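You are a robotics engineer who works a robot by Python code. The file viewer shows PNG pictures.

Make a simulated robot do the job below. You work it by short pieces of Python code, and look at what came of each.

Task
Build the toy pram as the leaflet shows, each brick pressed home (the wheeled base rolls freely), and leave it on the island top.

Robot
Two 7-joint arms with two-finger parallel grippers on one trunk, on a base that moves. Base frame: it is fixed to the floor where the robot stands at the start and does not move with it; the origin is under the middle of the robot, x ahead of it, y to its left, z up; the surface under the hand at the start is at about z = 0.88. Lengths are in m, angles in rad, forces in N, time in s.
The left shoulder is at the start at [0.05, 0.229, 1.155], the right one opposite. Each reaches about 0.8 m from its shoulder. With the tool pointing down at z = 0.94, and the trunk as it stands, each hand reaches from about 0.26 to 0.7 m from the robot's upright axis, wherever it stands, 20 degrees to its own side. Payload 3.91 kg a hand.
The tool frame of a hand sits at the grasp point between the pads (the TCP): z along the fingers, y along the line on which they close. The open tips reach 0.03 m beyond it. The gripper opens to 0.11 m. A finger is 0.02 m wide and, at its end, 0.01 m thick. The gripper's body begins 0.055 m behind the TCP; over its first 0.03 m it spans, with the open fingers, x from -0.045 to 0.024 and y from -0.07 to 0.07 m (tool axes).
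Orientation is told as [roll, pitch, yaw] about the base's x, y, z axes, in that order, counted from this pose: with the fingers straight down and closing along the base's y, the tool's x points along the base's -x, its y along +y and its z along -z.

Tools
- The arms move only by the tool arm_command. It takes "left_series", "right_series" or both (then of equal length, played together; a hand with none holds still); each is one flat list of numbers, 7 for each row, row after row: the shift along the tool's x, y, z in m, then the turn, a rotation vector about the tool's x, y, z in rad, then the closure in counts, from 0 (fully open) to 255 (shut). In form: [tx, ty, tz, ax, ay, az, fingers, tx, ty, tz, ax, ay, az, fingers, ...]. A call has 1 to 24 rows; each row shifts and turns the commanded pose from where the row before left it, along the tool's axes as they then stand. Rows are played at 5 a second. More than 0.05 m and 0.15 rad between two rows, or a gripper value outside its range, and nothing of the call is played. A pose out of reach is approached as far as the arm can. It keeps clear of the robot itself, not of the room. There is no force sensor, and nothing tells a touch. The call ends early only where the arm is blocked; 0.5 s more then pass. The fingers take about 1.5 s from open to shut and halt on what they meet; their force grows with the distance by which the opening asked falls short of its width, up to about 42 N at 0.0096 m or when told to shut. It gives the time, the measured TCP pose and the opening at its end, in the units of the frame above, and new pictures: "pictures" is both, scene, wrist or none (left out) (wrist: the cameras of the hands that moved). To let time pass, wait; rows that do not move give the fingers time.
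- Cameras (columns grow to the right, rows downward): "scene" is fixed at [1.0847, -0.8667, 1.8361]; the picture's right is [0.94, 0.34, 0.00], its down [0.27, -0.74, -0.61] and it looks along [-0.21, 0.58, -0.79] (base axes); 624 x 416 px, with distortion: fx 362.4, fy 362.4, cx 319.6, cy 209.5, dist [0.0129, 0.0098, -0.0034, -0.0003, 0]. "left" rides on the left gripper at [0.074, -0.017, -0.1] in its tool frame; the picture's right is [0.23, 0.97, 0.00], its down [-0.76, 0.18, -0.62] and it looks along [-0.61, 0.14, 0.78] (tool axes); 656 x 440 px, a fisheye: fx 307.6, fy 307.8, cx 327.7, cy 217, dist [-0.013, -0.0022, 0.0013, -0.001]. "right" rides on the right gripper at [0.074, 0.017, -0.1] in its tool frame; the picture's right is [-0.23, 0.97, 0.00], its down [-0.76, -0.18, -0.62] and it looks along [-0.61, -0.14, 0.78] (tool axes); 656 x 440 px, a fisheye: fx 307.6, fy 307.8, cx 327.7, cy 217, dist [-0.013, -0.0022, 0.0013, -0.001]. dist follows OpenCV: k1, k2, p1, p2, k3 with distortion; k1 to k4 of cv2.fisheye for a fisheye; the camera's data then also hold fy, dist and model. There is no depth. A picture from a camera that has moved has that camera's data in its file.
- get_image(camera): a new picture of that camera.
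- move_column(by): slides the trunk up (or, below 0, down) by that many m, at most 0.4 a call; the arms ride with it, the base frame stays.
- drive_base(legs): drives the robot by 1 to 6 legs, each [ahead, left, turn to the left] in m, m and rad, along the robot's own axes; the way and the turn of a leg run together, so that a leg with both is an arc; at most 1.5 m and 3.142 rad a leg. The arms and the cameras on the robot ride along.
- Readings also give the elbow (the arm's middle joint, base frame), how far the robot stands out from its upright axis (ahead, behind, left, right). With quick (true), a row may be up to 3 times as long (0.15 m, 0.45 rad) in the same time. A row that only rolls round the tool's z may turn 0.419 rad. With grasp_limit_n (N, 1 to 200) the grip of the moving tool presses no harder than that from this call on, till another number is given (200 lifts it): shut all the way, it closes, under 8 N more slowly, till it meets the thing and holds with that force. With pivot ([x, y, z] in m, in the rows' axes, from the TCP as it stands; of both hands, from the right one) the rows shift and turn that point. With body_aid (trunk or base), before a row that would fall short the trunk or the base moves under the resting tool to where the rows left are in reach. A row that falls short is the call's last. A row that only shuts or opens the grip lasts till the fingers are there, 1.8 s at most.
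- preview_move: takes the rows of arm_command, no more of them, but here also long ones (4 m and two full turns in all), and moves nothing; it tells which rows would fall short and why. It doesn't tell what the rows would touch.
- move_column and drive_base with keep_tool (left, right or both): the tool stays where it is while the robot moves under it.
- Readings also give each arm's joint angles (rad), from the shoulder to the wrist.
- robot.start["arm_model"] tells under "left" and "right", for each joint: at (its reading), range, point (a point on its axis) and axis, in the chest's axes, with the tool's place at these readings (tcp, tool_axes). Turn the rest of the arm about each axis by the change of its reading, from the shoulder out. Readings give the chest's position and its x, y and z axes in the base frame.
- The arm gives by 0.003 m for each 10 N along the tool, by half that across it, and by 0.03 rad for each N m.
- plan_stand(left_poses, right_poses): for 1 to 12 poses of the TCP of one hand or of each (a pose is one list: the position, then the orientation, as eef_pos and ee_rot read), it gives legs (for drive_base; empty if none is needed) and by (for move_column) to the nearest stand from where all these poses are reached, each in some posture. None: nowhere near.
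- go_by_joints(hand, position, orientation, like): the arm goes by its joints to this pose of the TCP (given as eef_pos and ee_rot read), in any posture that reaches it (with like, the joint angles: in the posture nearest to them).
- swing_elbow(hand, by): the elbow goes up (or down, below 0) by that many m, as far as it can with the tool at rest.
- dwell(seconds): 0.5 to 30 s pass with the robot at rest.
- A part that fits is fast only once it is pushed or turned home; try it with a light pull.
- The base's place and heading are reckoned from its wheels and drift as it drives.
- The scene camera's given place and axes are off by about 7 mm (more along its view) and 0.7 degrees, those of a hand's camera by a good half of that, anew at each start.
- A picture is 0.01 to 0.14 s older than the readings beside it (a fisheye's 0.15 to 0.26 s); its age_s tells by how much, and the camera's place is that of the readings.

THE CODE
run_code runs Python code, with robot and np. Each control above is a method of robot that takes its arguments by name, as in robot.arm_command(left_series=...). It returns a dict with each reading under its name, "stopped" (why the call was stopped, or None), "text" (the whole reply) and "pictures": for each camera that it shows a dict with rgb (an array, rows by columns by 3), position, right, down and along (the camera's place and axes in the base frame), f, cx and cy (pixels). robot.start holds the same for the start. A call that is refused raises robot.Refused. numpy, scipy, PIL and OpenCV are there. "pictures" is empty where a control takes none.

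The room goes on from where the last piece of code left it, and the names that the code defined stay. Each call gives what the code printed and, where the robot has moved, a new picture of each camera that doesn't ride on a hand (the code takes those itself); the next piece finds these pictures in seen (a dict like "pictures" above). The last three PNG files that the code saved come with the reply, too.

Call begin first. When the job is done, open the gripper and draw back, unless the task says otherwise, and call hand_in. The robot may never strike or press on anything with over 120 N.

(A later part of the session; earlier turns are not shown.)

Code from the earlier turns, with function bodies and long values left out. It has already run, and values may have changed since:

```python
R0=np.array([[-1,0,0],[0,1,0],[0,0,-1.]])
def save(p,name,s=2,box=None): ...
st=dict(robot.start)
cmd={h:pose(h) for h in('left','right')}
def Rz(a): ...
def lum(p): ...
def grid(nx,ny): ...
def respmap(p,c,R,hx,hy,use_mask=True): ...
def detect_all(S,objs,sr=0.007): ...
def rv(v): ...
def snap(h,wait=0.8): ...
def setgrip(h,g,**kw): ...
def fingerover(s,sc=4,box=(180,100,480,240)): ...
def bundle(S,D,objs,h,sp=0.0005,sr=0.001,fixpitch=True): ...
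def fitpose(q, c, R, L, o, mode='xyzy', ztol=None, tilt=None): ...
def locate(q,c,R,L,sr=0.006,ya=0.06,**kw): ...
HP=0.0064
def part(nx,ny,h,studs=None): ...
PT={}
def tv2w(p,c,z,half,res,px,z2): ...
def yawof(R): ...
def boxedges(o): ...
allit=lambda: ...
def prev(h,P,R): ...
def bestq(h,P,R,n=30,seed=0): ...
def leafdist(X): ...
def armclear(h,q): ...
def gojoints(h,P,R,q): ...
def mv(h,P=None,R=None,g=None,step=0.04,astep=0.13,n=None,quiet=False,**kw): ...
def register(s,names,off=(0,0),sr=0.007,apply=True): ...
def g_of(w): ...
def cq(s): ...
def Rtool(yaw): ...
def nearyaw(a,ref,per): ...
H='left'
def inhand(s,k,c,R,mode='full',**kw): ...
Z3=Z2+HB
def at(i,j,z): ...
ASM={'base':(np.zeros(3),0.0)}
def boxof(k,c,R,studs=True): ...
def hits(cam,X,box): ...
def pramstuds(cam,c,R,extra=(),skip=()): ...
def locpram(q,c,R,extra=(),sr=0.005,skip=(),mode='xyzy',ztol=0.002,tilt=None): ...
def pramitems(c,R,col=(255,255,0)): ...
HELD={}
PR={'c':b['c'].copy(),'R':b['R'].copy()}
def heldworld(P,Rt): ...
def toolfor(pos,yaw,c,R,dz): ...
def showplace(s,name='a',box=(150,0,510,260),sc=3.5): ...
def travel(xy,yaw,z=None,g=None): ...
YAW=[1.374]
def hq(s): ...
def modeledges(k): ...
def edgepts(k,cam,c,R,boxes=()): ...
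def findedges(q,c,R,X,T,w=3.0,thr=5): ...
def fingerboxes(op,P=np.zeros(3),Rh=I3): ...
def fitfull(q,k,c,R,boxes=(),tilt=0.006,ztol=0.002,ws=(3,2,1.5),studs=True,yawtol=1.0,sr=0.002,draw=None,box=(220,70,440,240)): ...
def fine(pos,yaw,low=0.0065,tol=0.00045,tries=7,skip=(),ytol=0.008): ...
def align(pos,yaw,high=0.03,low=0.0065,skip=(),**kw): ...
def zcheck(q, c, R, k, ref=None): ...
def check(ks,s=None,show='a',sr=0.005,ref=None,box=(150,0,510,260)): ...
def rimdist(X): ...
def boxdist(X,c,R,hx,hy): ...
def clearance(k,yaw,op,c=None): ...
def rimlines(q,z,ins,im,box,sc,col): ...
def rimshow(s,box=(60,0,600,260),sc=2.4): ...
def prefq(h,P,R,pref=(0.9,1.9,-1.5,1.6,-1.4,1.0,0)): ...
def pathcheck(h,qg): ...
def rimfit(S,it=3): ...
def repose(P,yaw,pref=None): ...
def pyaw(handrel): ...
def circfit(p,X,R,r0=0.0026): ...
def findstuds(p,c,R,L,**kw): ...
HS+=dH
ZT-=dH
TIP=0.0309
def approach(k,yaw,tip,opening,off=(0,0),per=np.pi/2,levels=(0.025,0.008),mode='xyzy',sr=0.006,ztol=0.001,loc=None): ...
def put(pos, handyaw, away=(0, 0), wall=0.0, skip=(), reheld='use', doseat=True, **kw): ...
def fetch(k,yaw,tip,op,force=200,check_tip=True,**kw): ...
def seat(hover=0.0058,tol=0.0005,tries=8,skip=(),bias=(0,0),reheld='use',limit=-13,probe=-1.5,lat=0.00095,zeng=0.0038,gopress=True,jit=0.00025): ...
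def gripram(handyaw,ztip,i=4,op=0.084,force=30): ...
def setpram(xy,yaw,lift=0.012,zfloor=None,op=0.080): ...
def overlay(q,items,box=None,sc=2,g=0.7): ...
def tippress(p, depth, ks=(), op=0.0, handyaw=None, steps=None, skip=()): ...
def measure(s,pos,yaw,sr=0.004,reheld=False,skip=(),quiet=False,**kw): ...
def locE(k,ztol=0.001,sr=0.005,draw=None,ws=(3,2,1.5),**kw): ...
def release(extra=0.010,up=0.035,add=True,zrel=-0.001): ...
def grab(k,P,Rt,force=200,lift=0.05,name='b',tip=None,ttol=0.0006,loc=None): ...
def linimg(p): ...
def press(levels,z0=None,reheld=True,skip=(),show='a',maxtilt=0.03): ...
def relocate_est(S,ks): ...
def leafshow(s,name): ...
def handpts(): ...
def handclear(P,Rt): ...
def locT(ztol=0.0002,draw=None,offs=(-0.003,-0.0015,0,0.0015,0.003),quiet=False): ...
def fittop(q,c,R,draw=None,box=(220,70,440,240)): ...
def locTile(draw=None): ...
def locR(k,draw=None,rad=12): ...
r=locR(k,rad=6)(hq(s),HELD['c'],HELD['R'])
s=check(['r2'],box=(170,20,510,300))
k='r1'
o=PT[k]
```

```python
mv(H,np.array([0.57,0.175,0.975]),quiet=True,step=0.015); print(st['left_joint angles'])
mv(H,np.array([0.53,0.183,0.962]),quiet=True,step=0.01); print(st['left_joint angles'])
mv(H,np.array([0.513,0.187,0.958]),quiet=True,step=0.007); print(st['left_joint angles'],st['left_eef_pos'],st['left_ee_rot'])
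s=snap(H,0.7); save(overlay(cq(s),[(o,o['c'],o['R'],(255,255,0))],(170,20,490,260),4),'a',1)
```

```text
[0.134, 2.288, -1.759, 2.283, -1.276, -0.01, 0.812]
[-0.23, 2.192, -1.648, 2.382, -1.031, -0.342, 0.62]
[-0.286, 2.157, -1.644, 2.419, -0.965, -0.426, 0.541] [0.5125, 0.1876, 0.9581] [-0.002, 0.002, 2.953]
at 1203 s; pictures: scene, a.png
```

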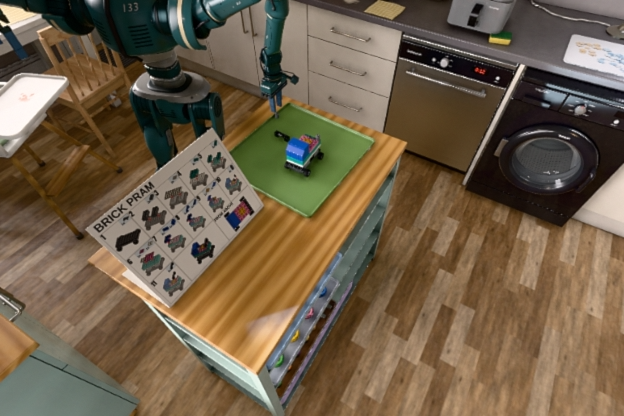

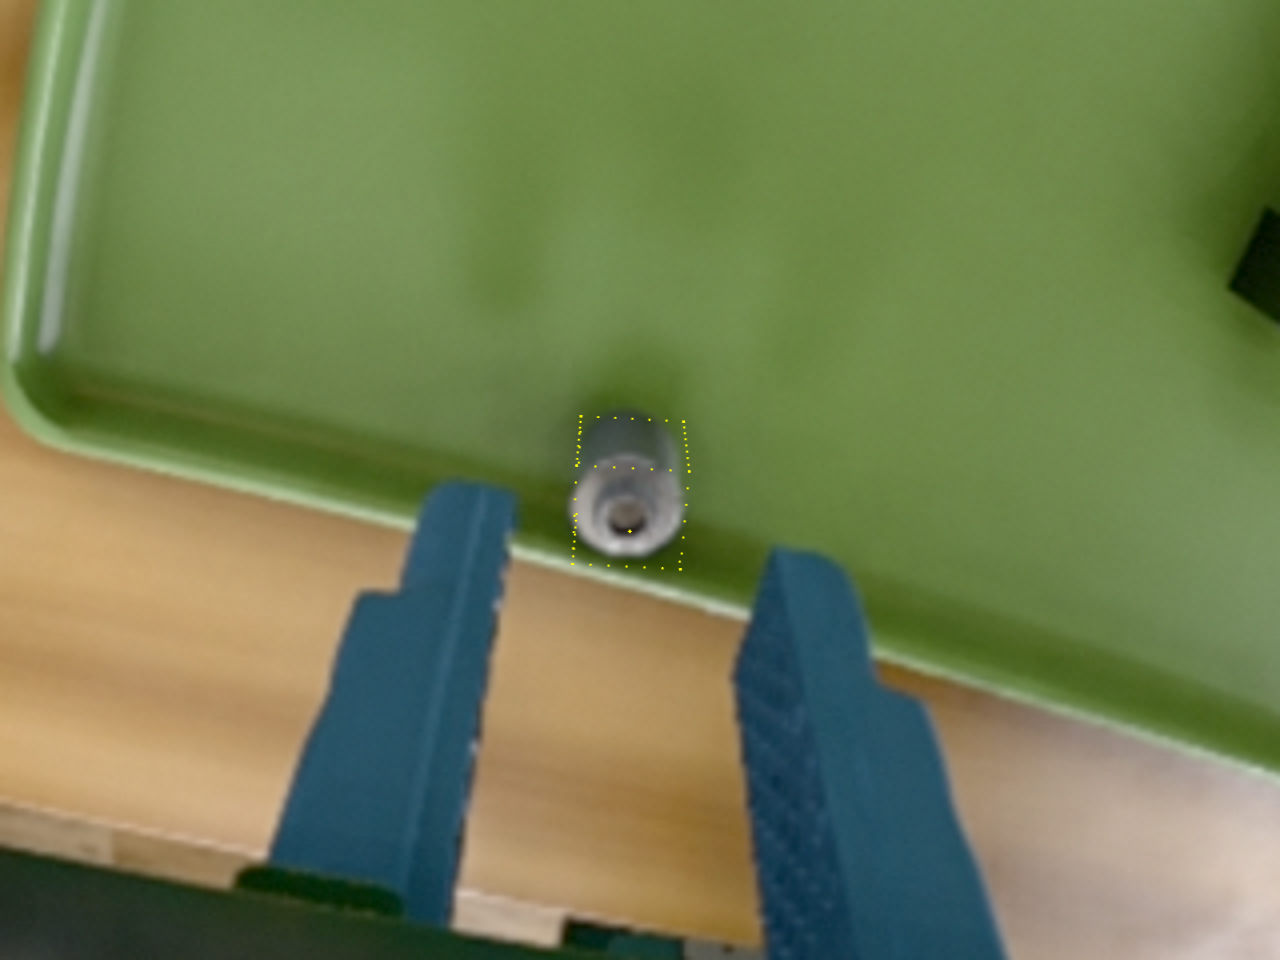

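```python
r=locR(k,'b')(cq(s),o['c'],o['R']); print(r and r[0]); o['c']=r[0]
print([(y,clearance(k,y,0.028)) for y in (2.85,2.9,2.95,3.0)])
P,Rt=approach(k,2.92,0.0122,0.028,per=None,levels=(0.005,0.008),loc=locR(k,'b'))
print(st['left_joint angles'])
```

```text
edge fit - stud fit mm [ 0.03 -0.12 -0.  ] {'ne': 49, 'ns': 0, 'e': 0.3, 's': 0}
[0.5122 0.1871 0.8842]
[(2.85, ('rim', np.float64(-1.2))), (2.9, ('rim', np.float64(-1.1))), (2.95, ('rim', np.float64(-2.4))), (3.0, ('rim', np.float64(-3.6)))]
    edge fit - stud fit mm [-0.09 -0.17 -0.  ] {'ne': 45, 'ns': 0, 'e': 0.35, 's': 0}
r1 dz 0.016 corr mm [1.3 0.8 0. ] yaw -0.0 n 1 px 0.0
Traceback (most recent call last):
  File "code136", line 3, in <module>
    P,Rt=approach(k,2.92,0.0122,0.028,per=None,levels=(0.005,0.008),loc=locR(k,'b'))
         ~~~~~~~~^^^^^^^^^^^^^^^^^^^^^^^^^^^^^^^^^^^^^^^^^^^^^^^^^^^^^^^^^^^^^^^^^^^
  File "code62", line 19, in approach
    if res is None: save(overlay(cq(s),[(o,c,R,(255,255,0))],(170,40,490,260),4),'a',1); raise RuntimeError('not seen')
                                                                                         ^^^^^^^^^^^^^^^^^^^^^^^^^^^^^^
RuntimeError: not seen
at 1208 s; pictures: scene, b.png, a.png
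```

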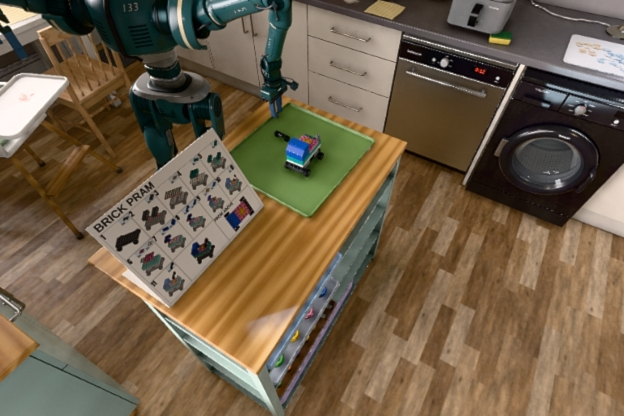

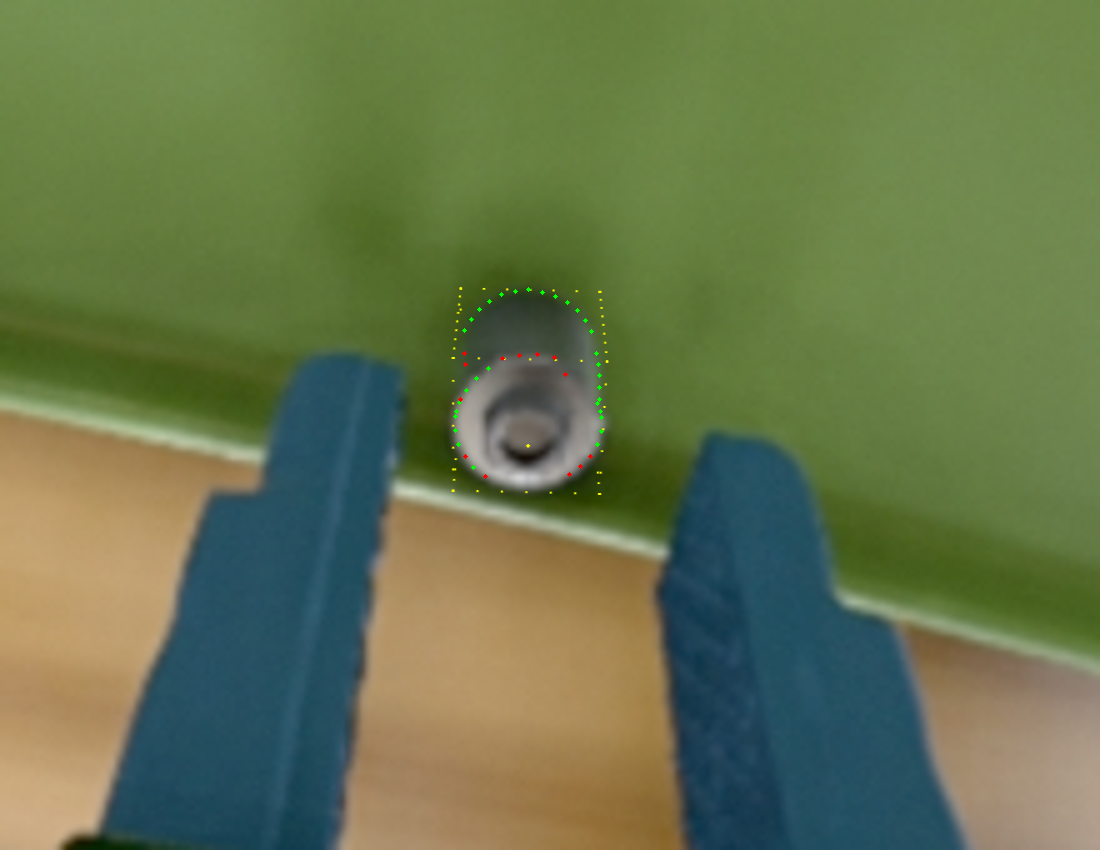

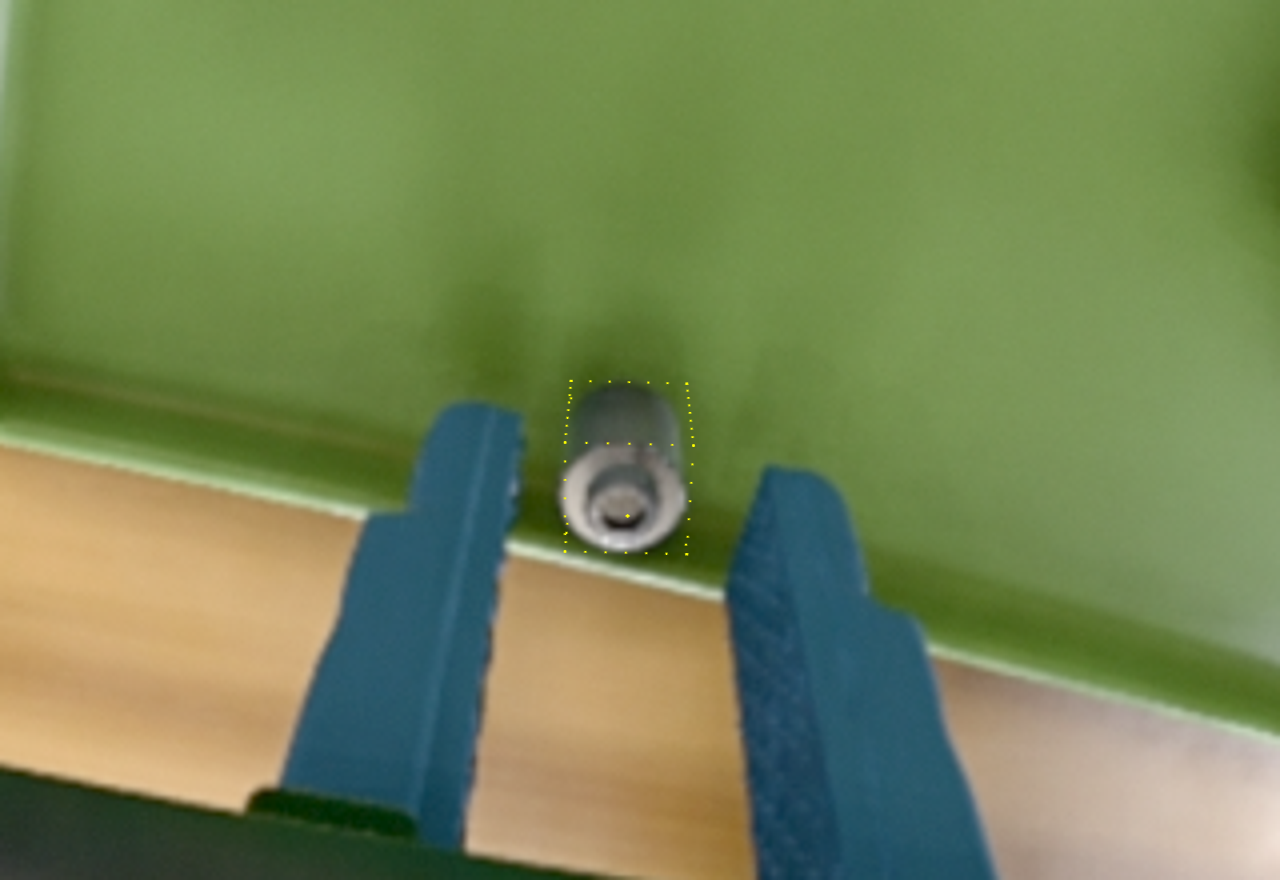

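```python
def locR2(k,draw=None,rad=8):
    def f(q,c,R):
        r=locR(k,draw,rad)(q,c,R)
        if r is not None: return r
        P,Rt=(np.zeros(3),R0) if abs(q['position'][2])<0.3 else q['cmd']
        cc,RR,inf=fitfull(q,k,np.array(c,float),R,fingerboxes(q['open'],P,Rt@R0.T),tilt=1e-5,ztol=0.00002,draw=draw,ws=(3,2,1.5),studs=False); print('    outline only',inf)
        return cc,R,np.zeros((0,4)),np.zeros(1)
    return f
s=snap(H,0.5); c=np.r_[cmd[H][0][:2],ZT]; r=locR2(k,'b')(cq(s),c,o['R']); print(np.round((r[0]-c)*1000,2))
o['c_cmd'],o['R_cmd']=r[0],o['R']; P=r[0]+[0,0,0.0122+TIP]; Rt=Rtool(2.92); YAW[0]=2.92
s=grab(k,P,Rt,force=20,tip=0.0122,ttol=0.001,lift=0.03,loc=locR2(k,'c'))
print(HELD)
```

```text
outline only {'ne': 43, 'ns': 0, 'e': 0.26, 's': 0}
[-0.03  0.6  -0.  ]
    edge fit - stud fit mm [-0.26 -0.05 -0.  ] {'ne': 42, 'ns': 0, 'e': 0.53, 's': 0}
before closing [  0.6   -0.41 -43.46] tips over underside 12.56 by reading 12.56 1
opening 0.0147
    edge fit - stud fit mm [-1.27 -0.78 -0.  ] {'ne': 22, 'ns': 0, 'e': 0.11, 's': 0}
in hand (edges) [  1.89   1.   -43.46] 0.0
opening 0.0147 expected [  0.6   0.2 -43.5]
{'k': 'r1', 'c': array([ 0.0019,  0.001 , -0.0435]), 'R': array([[1., 0., 0.],
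       [0., 1., 0.],
       [0., 0., 1.]])}
at 1213 s; pictures: scene, c.png, b.png
```

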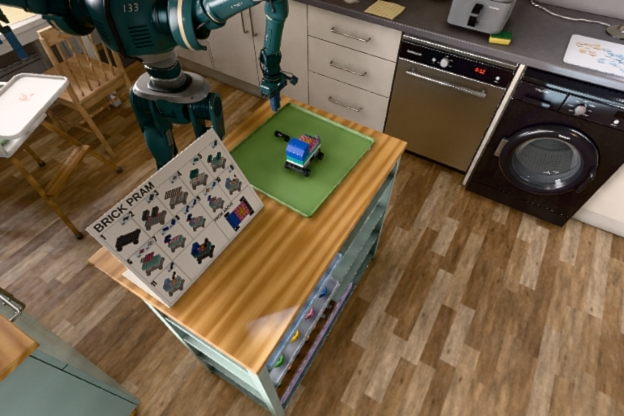

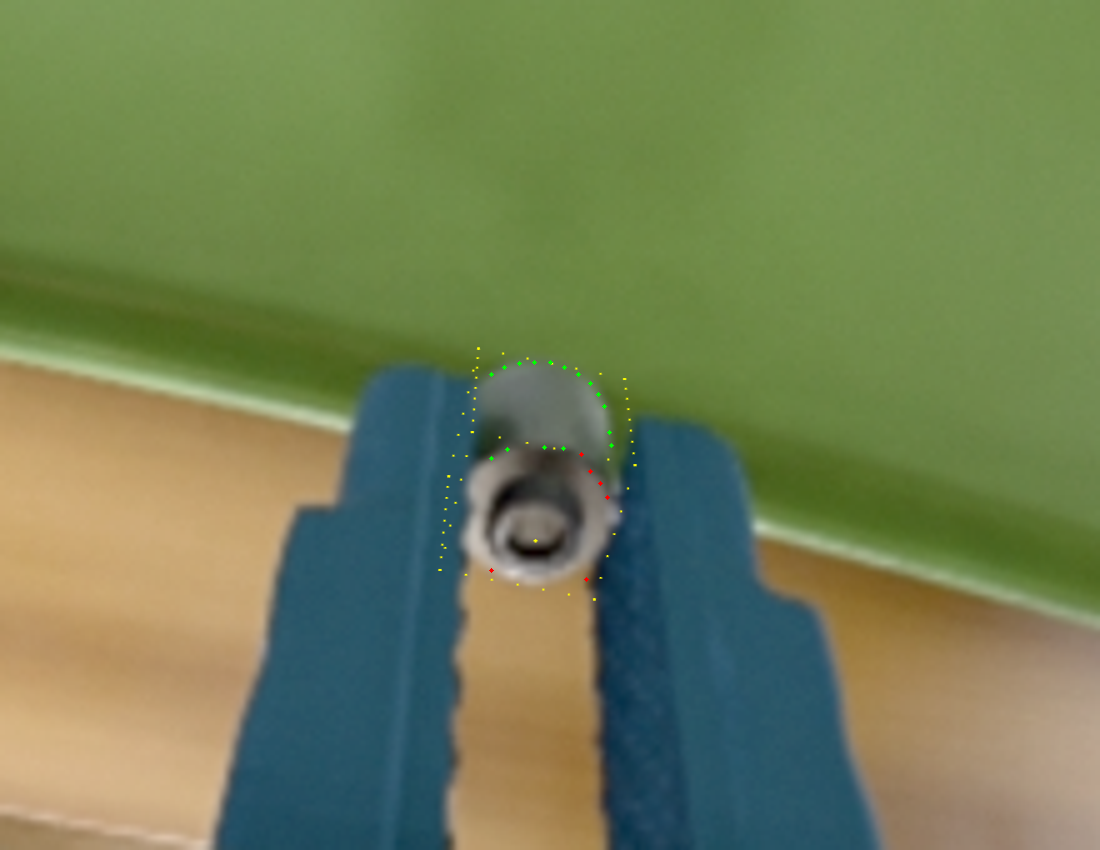

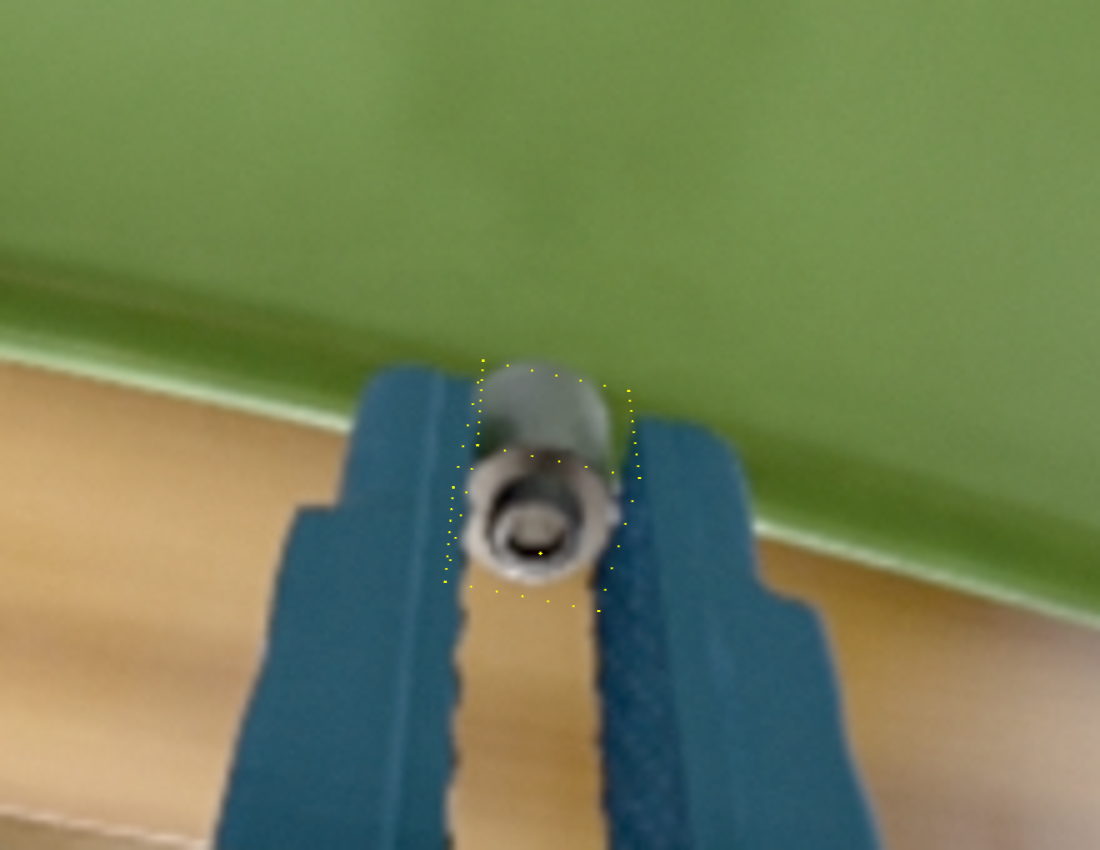

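```python
HELD['c']=np.array([0.0003,0.00015,-0.04346])
for P in ([0.57,0.175,0.975],[0.63,0.16,1.02],[0.68,0.13,1.075]):
    mv(H,np.array(P),quiet=True,step=0.015); print(st['left_joint angles'])
travel([0.695,0.045],1.37); print(st['left_joint angles'],st['left_opening'])
s=snap(H,0.6); r=locR(k,'c',rad=6)(hq(s),HELD['c'],HELD['R']); print(r and np.round(r[0]*1000,2))
save(overlay(hq(s),[(o,r[0],HELD['R'],(255,255,0))],(280,120,380,210),10),'b',1)
```

```text
[0.127, 2.3, -1.754, 2.292, -1.342, -0.01, 0.853]
[0.55, 2.452, -1.73, 2.138, -1.098, 0.503, 0.538]
[0.59, 2.47, -1.522, 1.983, -0.972, 0.782, 0.482]
[0.756, 2.269, -1.321, 1.906, -1.196, 1.042, -0.749] 0.0147
    edge fit - stud fit mm [ 1.13  0.13 -0.  ] {'ne': 16, 'ns': 0, 'e': 0.44, 's': 0}
[ -0.62   0.61 -43.46]
at 1221 s; pictures: scene, c.png, b.png
```

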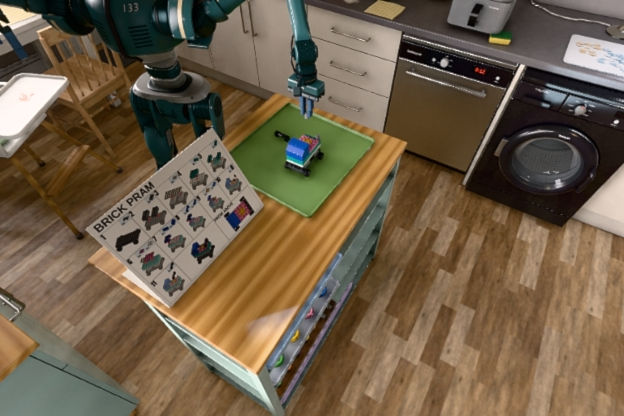

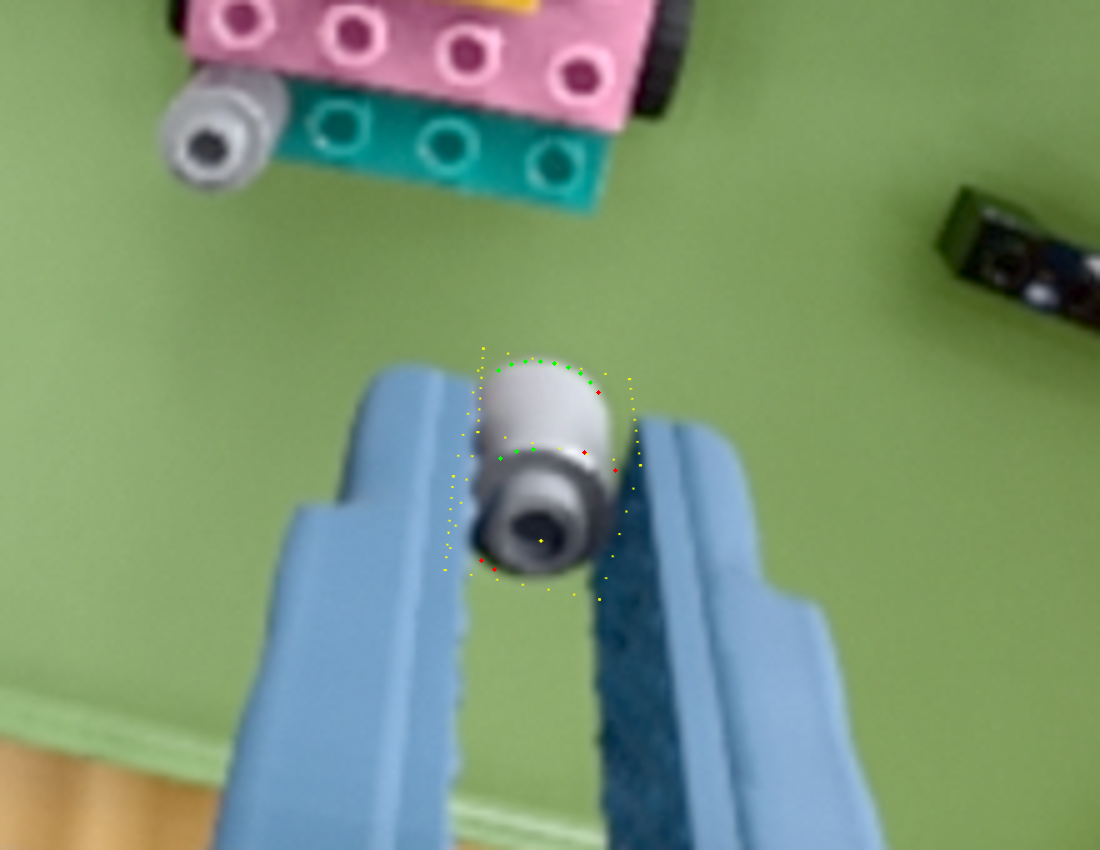

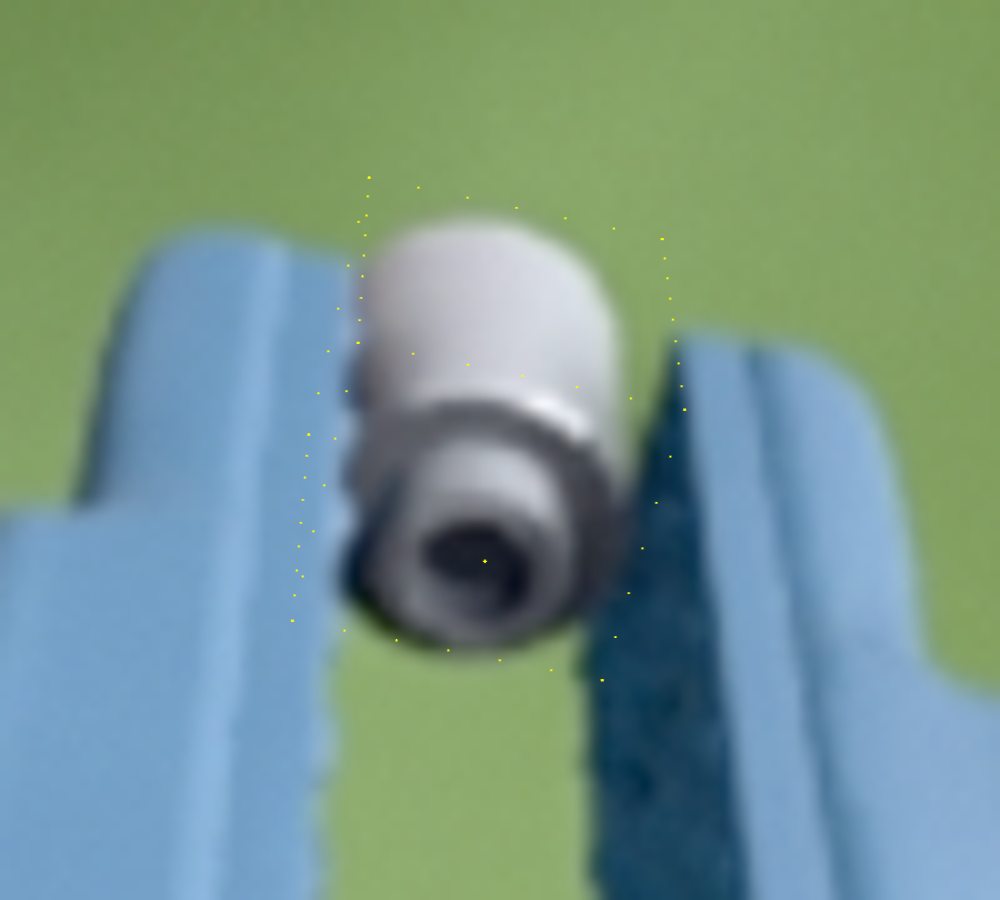

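```python
HELD['c']=np.array([-0.00012,0.00012,-0.04346])
s=put(at(7.5,3.5,Z3),1.37,away=(0.001,0),wall=HP+HS,reheld=False,gopress=False,probe=1.8,tries=5,skip=('r2',))
print(HELD['ok'])
```

```text
q [ 0.75  2.27 -1.31  1.92 -1.2   1.04 -0.71]
err i,j,z mm [ 1.88  1.25 30.87] yaw -0.0039 n 19 px 0.19 pram [705.5 -21.3 883.2] 1.387 
err i,j,z mm [ 0.68  0.16 13.82] yaw -0.0048 n 17 px 0.18 pram [706. -21. 884.] 1.392 
hover 0 [0.14 0.18 5.64] -0.0045
  touch [-0.41  1.07  4.1 ] probe [-0.41  1.07  4.1 ] -0.0045
hover 5 [ 0.46 -0.35  5.66] 0.0041
  touch [-0.23 -0.16  3.03] probe [-0.22 -0.15  2.97] 0.007
True
at 1238 s; pictures: scene, a.png
```

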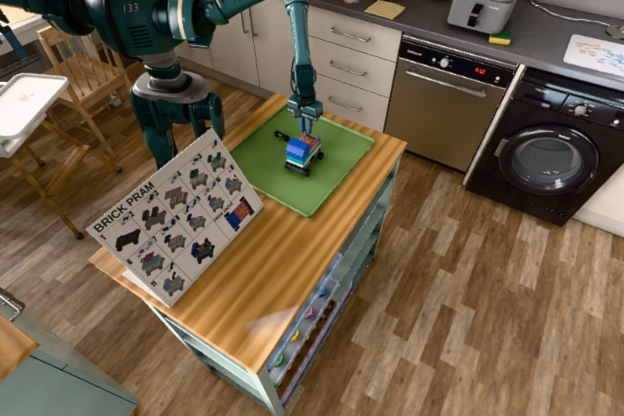

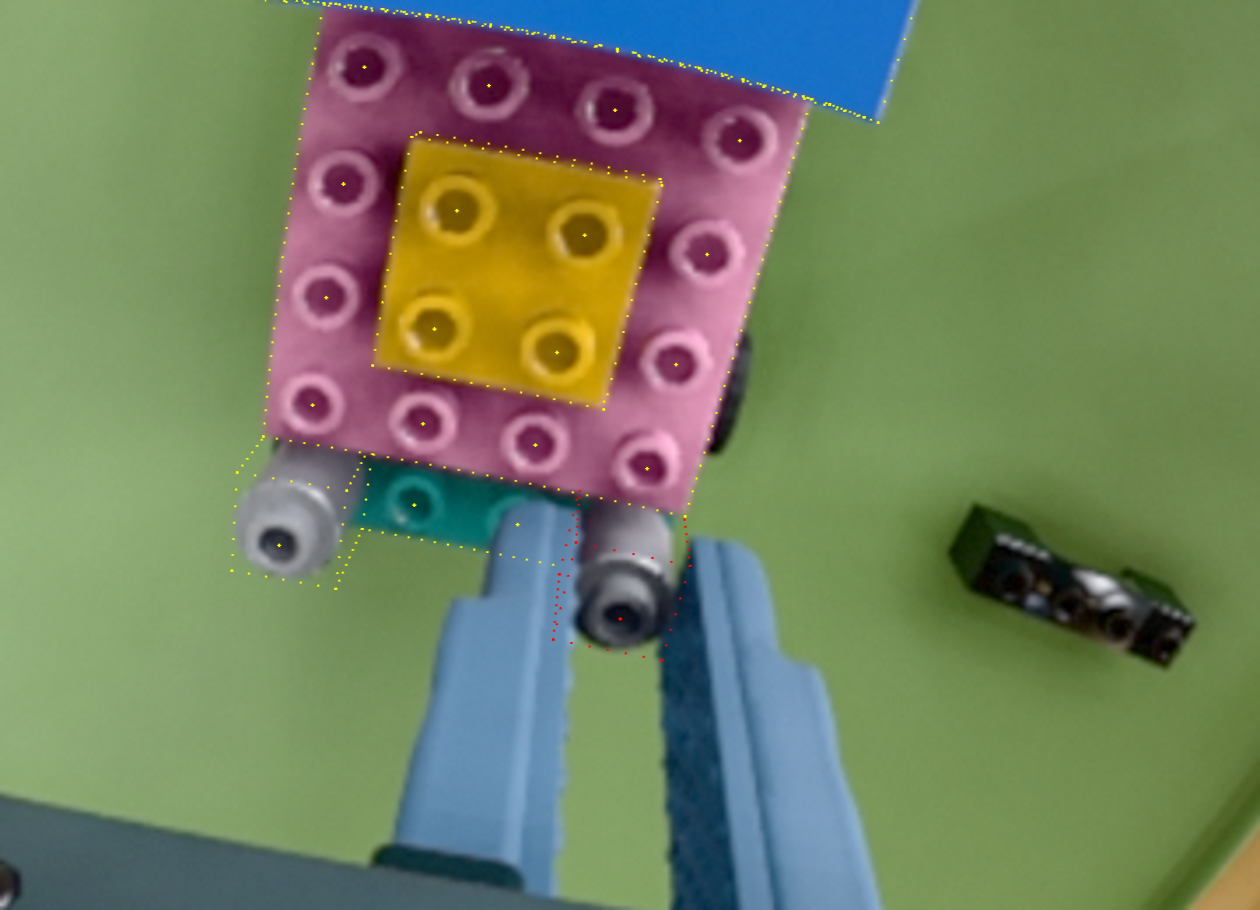

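```python
s=press([0.5,-0.8,-2.0,-3.2],reheld=False,maxtilt=0.022,skip=('r2',))
```

```text
cmd 0.5 tilt [-0.008 -0.001]: err i,j,z mm [-0.19 -0.19  2.69] yaw 0.0067 n 17 px 0.23 pram [706.2 -20.4 881.9] 1.38 
cmd -0.8 tilt [-0.009 -0.008]: err i,j,z mm [-0.22 -0.25  0.73] yaw 0.0069 n 17 px 0.24 pram [706.2 -20.4 882.5] 1.38 
cmd -2.0 tilt [-0.007 -0.005]: err i,j,z mm [-0.17 -0.27 -0.37] yaw -0.0013 n 17 px 0.18 pram [706.6 -20.3 882.4] 1.388 
cmd -3.2 tilt [-0.007 -0.004]: err i,j,z mm [-0.18 -0.27 -0.33] yaw -0.0008 n 17 px 0.18 pram [706.6 -20.3 881.2] 1.388
at 1242 s; pictures: scene, a.png
```

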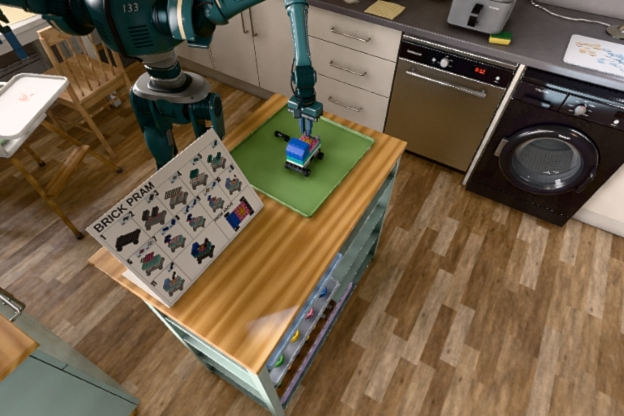

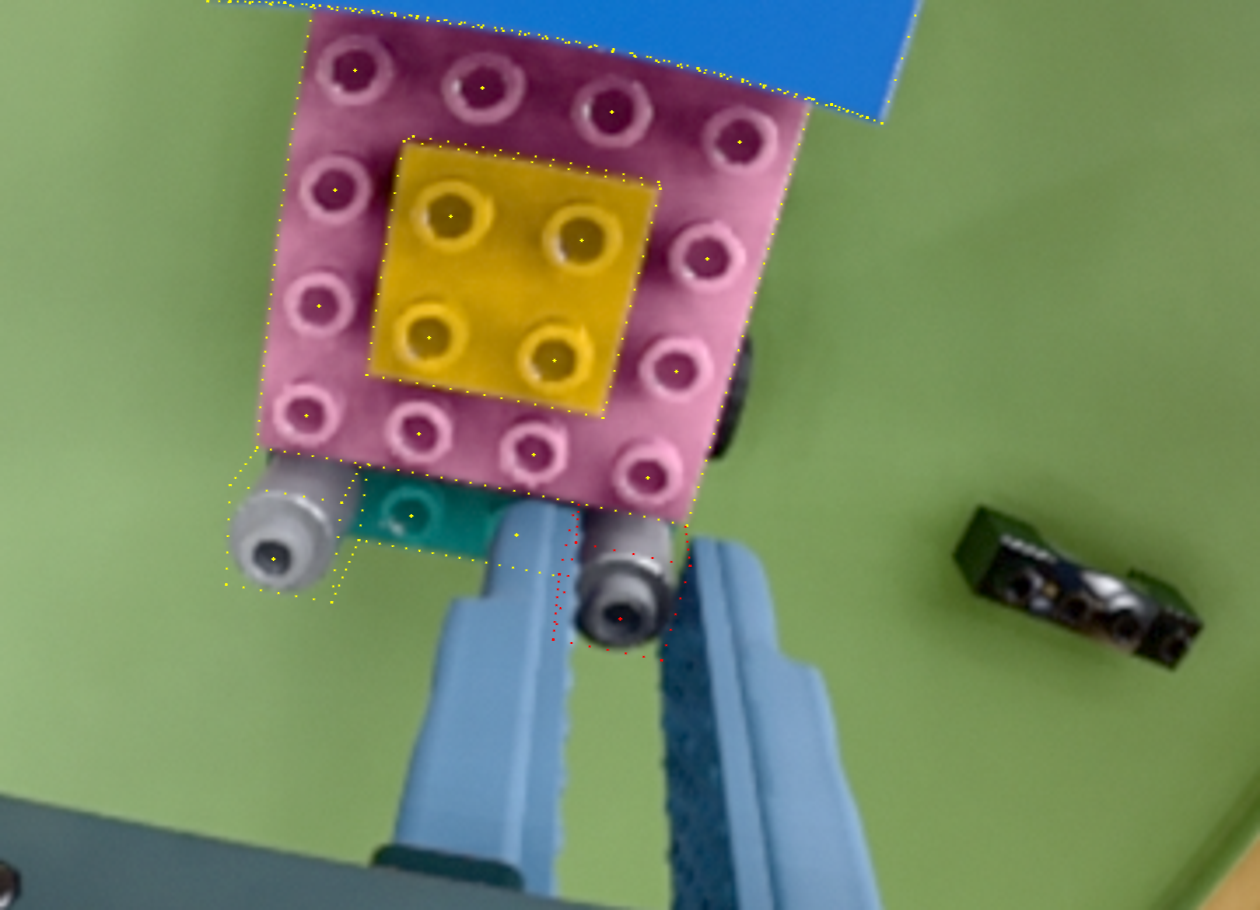

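```python
release(extra=0.010,up=0.035,zrel=0.0003)
s=check(['r1','r2'],box=(170,20,510,300))
for kk in('r1','r2'):
    c=PR['c']+PR['R']@ASM[kk][0]; r=locR(kk,rad=5)(cq(s),c,PR['R']); print(kk, r and np.round(PR['R'].T@(r[0]-c)*1000,2))
k='karch'; o=PT[k]; print(o['c'],yawof(o['R']))
for y in (1.27,4.41,-0.3,2.84):
    q=prefq(H,np.r_[o['c'][:2],0.92],Rtool(y))
    print(y,clearance(k,y,0.078 if y in(1.27,4.41) else 0.03),[handclear(np.r_[o['c'][:2],z],Rtool(y)) for z in (1.0,0.96,0.92)],q if q is None else (np.round(q,2)))
    q=prefq(H,np.r_[o['c'][:2],1.05],Rtool(y)); print('     ',q if q is None else np.round(q,2))
```

```text
pram [706.4 -21.1 884.2] 1.387 tilt [-0.0064 -0.0035] n 20 px 0.16 0.4 | read-cmd [-1.3  1.6  0.2]
   r1 gap mm, n, nref, px None
   r2 gap mm, n, nref, px None
    edge fit - stud fit mm [ 0.03 -0.07 -0.  ] {'ne': 44, 'ns': 0, 'e': 0.24, 's': 0}
r1 [0.34 0.21 0.  ]
    edge fit - stud fit mm [-0.08 -0.2  -0.  ] {'ne': 45, 'ns': 0, 'e': 0.3, 's': 0}
r2 [0.57 0.33 0.  ]
[0.5764 0.0795 0.8842] -0.2962564933864765
1.27 ('pram', np.float64(47.8)) [(200, 84), (200, 55), (200, 45)] [ 0.7   2.05 -1.79  2.2  -1.93  0.54 -0.15]
      [ 0.96  2.44 -1.55  2.36 -1.5   0.98 -0.55]
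4.41 ('pram', np.float64(47.8)) [(256, 80), (253, 55), (252, 46)] [ 0.5   2.04 -1.67  2.2   1.19 -0.45 -0.08]
      [ 0.9   2.44 -1.53  2.36 -1.48  0.93  2.59]
-0.3 ('rim', np.float64(88.7)) [(234, 93), (234, 77), (235, 70)] [ 0.69  2.05 -1.79  2.2  -1.93  0.54 -1.72]
      [ 0.96  2.44 -1.55  2.36 -1.5   0.98 -2.12]
2.84 ('rim', np.float64(88.7)) [(236, 106), (237, 66), (238, 28)] [ 0.7   2.05 -1.79  2.2  -1.93  0.54  1.42]
      [ 0.96  2.44 -1.55  2.36 -1.5   0.98  1.02]
at 1246 s; pictures: scene, a.png
```

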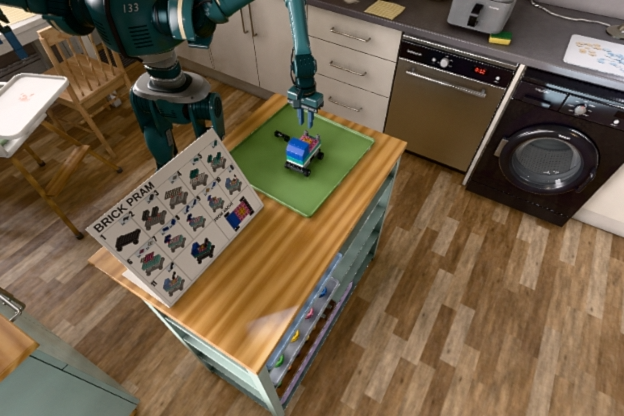

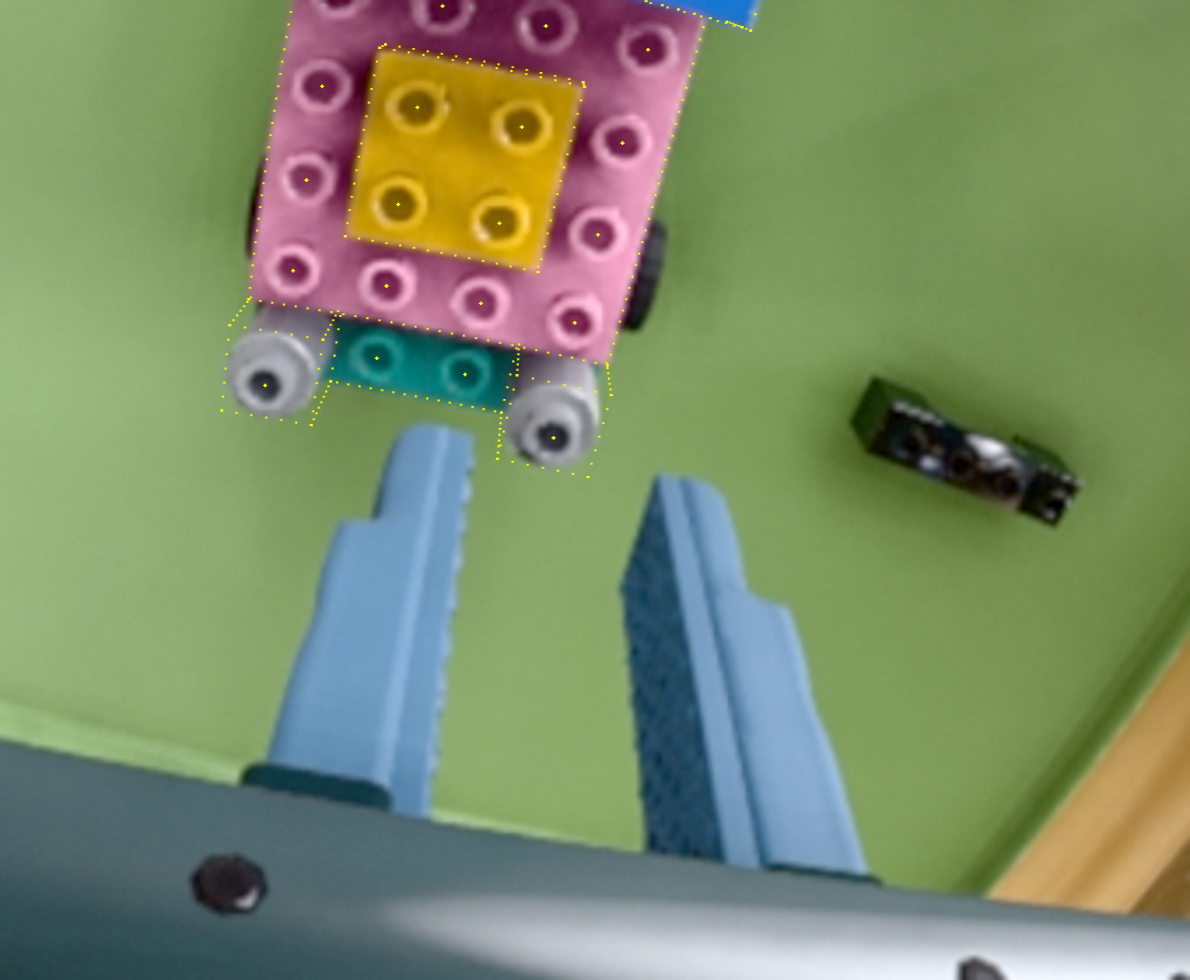

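```python
travel([0.62,0.07],1.27,z=1.06,g=g_of(0.078))
mv(H,np.r_[o['c'][:2],1.0],quiet=True,step=0.02); print(st['left_joint angles'])
mv(H,np.r_[o['c'][:2],0.965],quiet=True,step=0.012)
s=snap(H,0.7); q=cq(s)
res=locate(q,o['c'],o['R'],o['L'],sr=0.006,mode='xyy'); print(res and (res[0],yawof(res[1]),len(res[2]),res[3]))
c,R=(res[0],res[1]) if res else (o['c'],o['R'])
save(overlay(q,[(o,c,R,(255,255,0))],(220,70,440,240),5),'a',1)
```

```text
[0.716, 2.306, -1.616, 2.325, -1.621, 0.681, -0.419]
(array([0.5791, 0.0785, 0.8842]), np.float64(-0.271087220294789), 4, array([0.1306, 0.1271, 0.3016, 0.2382]))
at 1250 s; pictures: scene, a.png
```

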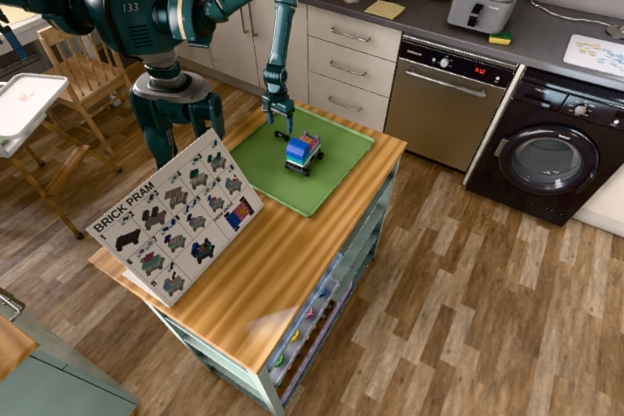

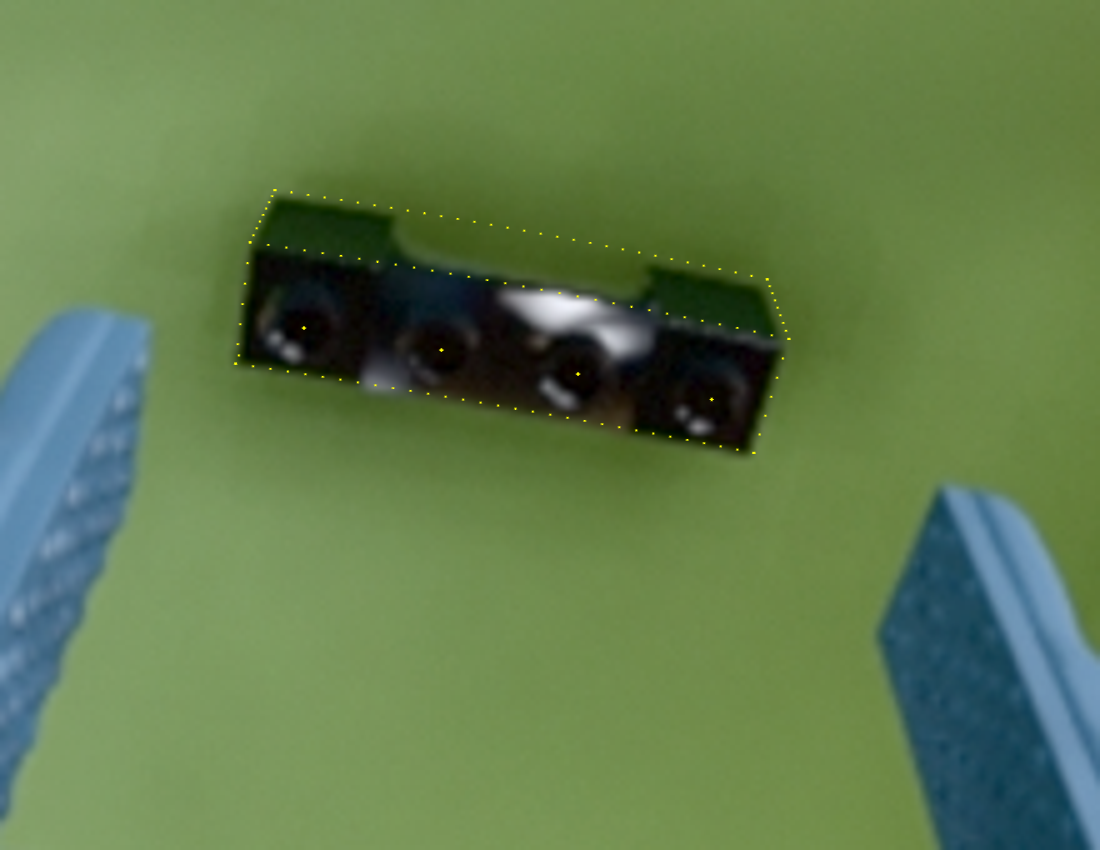

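```python
def locK(draw=None):
    def f(q,c,R):
        P,Rt=(np.zeros(3),R0) if abs(q['position'][2])<0.3 else q['cmd']
        fb=fingerboxes(q['open'],P,Rt@R0.T); best=None; c=np.array(c,float)
        for d in (-0.002,0,0.002):
            try: cc,RR,inf=fitfull(q,'karch',c+R@[0,d,0],R,fb,tilt=1e-5,ztol=0.00002,ws=(5,3,1.5),studs=False)
            except Exception as e: continue
            sc=inf['ne']*(1-min(inf['e'],0.9))
            if best is None or sc>best[0]: best=(sc,cc,RR,inf)
        cc,RR,inf=fitfull(q,'karch',best[1],best[2],fb,tilt=1e-5,ztol=0.00002,ws=(2,1.5),studs=False,draw=draw); RR=Rz(yawof(RR))
        r=locate(q,cc,RR,PT['karch']['L'],sr=0.0015,mode='xyy',ya=0.01)
        print('    edges',inf,'| studs - edges',r and (np.round((r[0]-cc)*1000,2),round(yawof(r[1]@RR.T),4),len(r[2])))
        return cc,RR,np.zeros((0,4)),np.zeros(1)
    return f
r=locK()(q,c,R); o.update(c=r[0],R=r[1]); print(r[0],yawof(r[1]))
P,Rt=approach(k,1.29,0.004,0.078,levels=(0.012,0.008),loc=locK('c'))
s=grab(k,P,Rt,force=200,tip=0.004,ttol=0.001,loc=locK('c'))
print(HELD)
```

```text
edges {'ne': 126, 'ns': 0, 'e': 0.34, 's': 0} | studs - edges (array([-0.18, -0.54, -0.  ]), np.float64(-0.0045), 4)
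[0.5793 0.079  0.8842] -0.26713632912353774
    edges {'ne': 104, 'ns': 0, 'e': 0.23, 's': 0} | studs - edges (array([ 0. , -0.3, -0. ]), np.float64(-0.0139), 4)
karch dz 0.031 corr mm [ 0.2 -1.  -0. ] yaw 0.006 n 0 px 0.0
    edges {'ne': 87, 'ns': 0, 'e': 0.24, 's': 0} | studs - edges (array([ 0.12, -0.32, -0.  ]), np.float64(-0.024), 3)
karch dz 0.008 corr mm [-1.5  0.1 -0. ] yaw 0.006 n 0 px 0.0
    edges {'ne': 93, 'ns': 0, 'e': 0.28, 's': 0} | studs - edges (array([-0.75,  0.01, -0.  ]), np.float64(-0.0054), 3)
before closing [  0.81  -0.35 -34.67] tips over underside 3.77 by reading 3.75 0
opening 0.0632
    edges {'ne': 44, 'ns': 0, 'e': 0.24, 's': 0} | studs - edges (array([2.48, 0.41, 0.  ]), np.float64(0.0), 1)
in hand (edges) [  1.31  47.6  -34.67] -0.0448
opening 0.0632 expected [  0.8   0.2 -34.7]
{'k': 'karch', 'c': array([ 0.0013,  0.0476, -0.0347]), 'R': array([[ 0.,  1.,  0.],
       [-1.,  0., -0.],
       [-0.,  0.,  1.]])}
at 1259 s; pictures: scene, a.png, c.png, b.png
```

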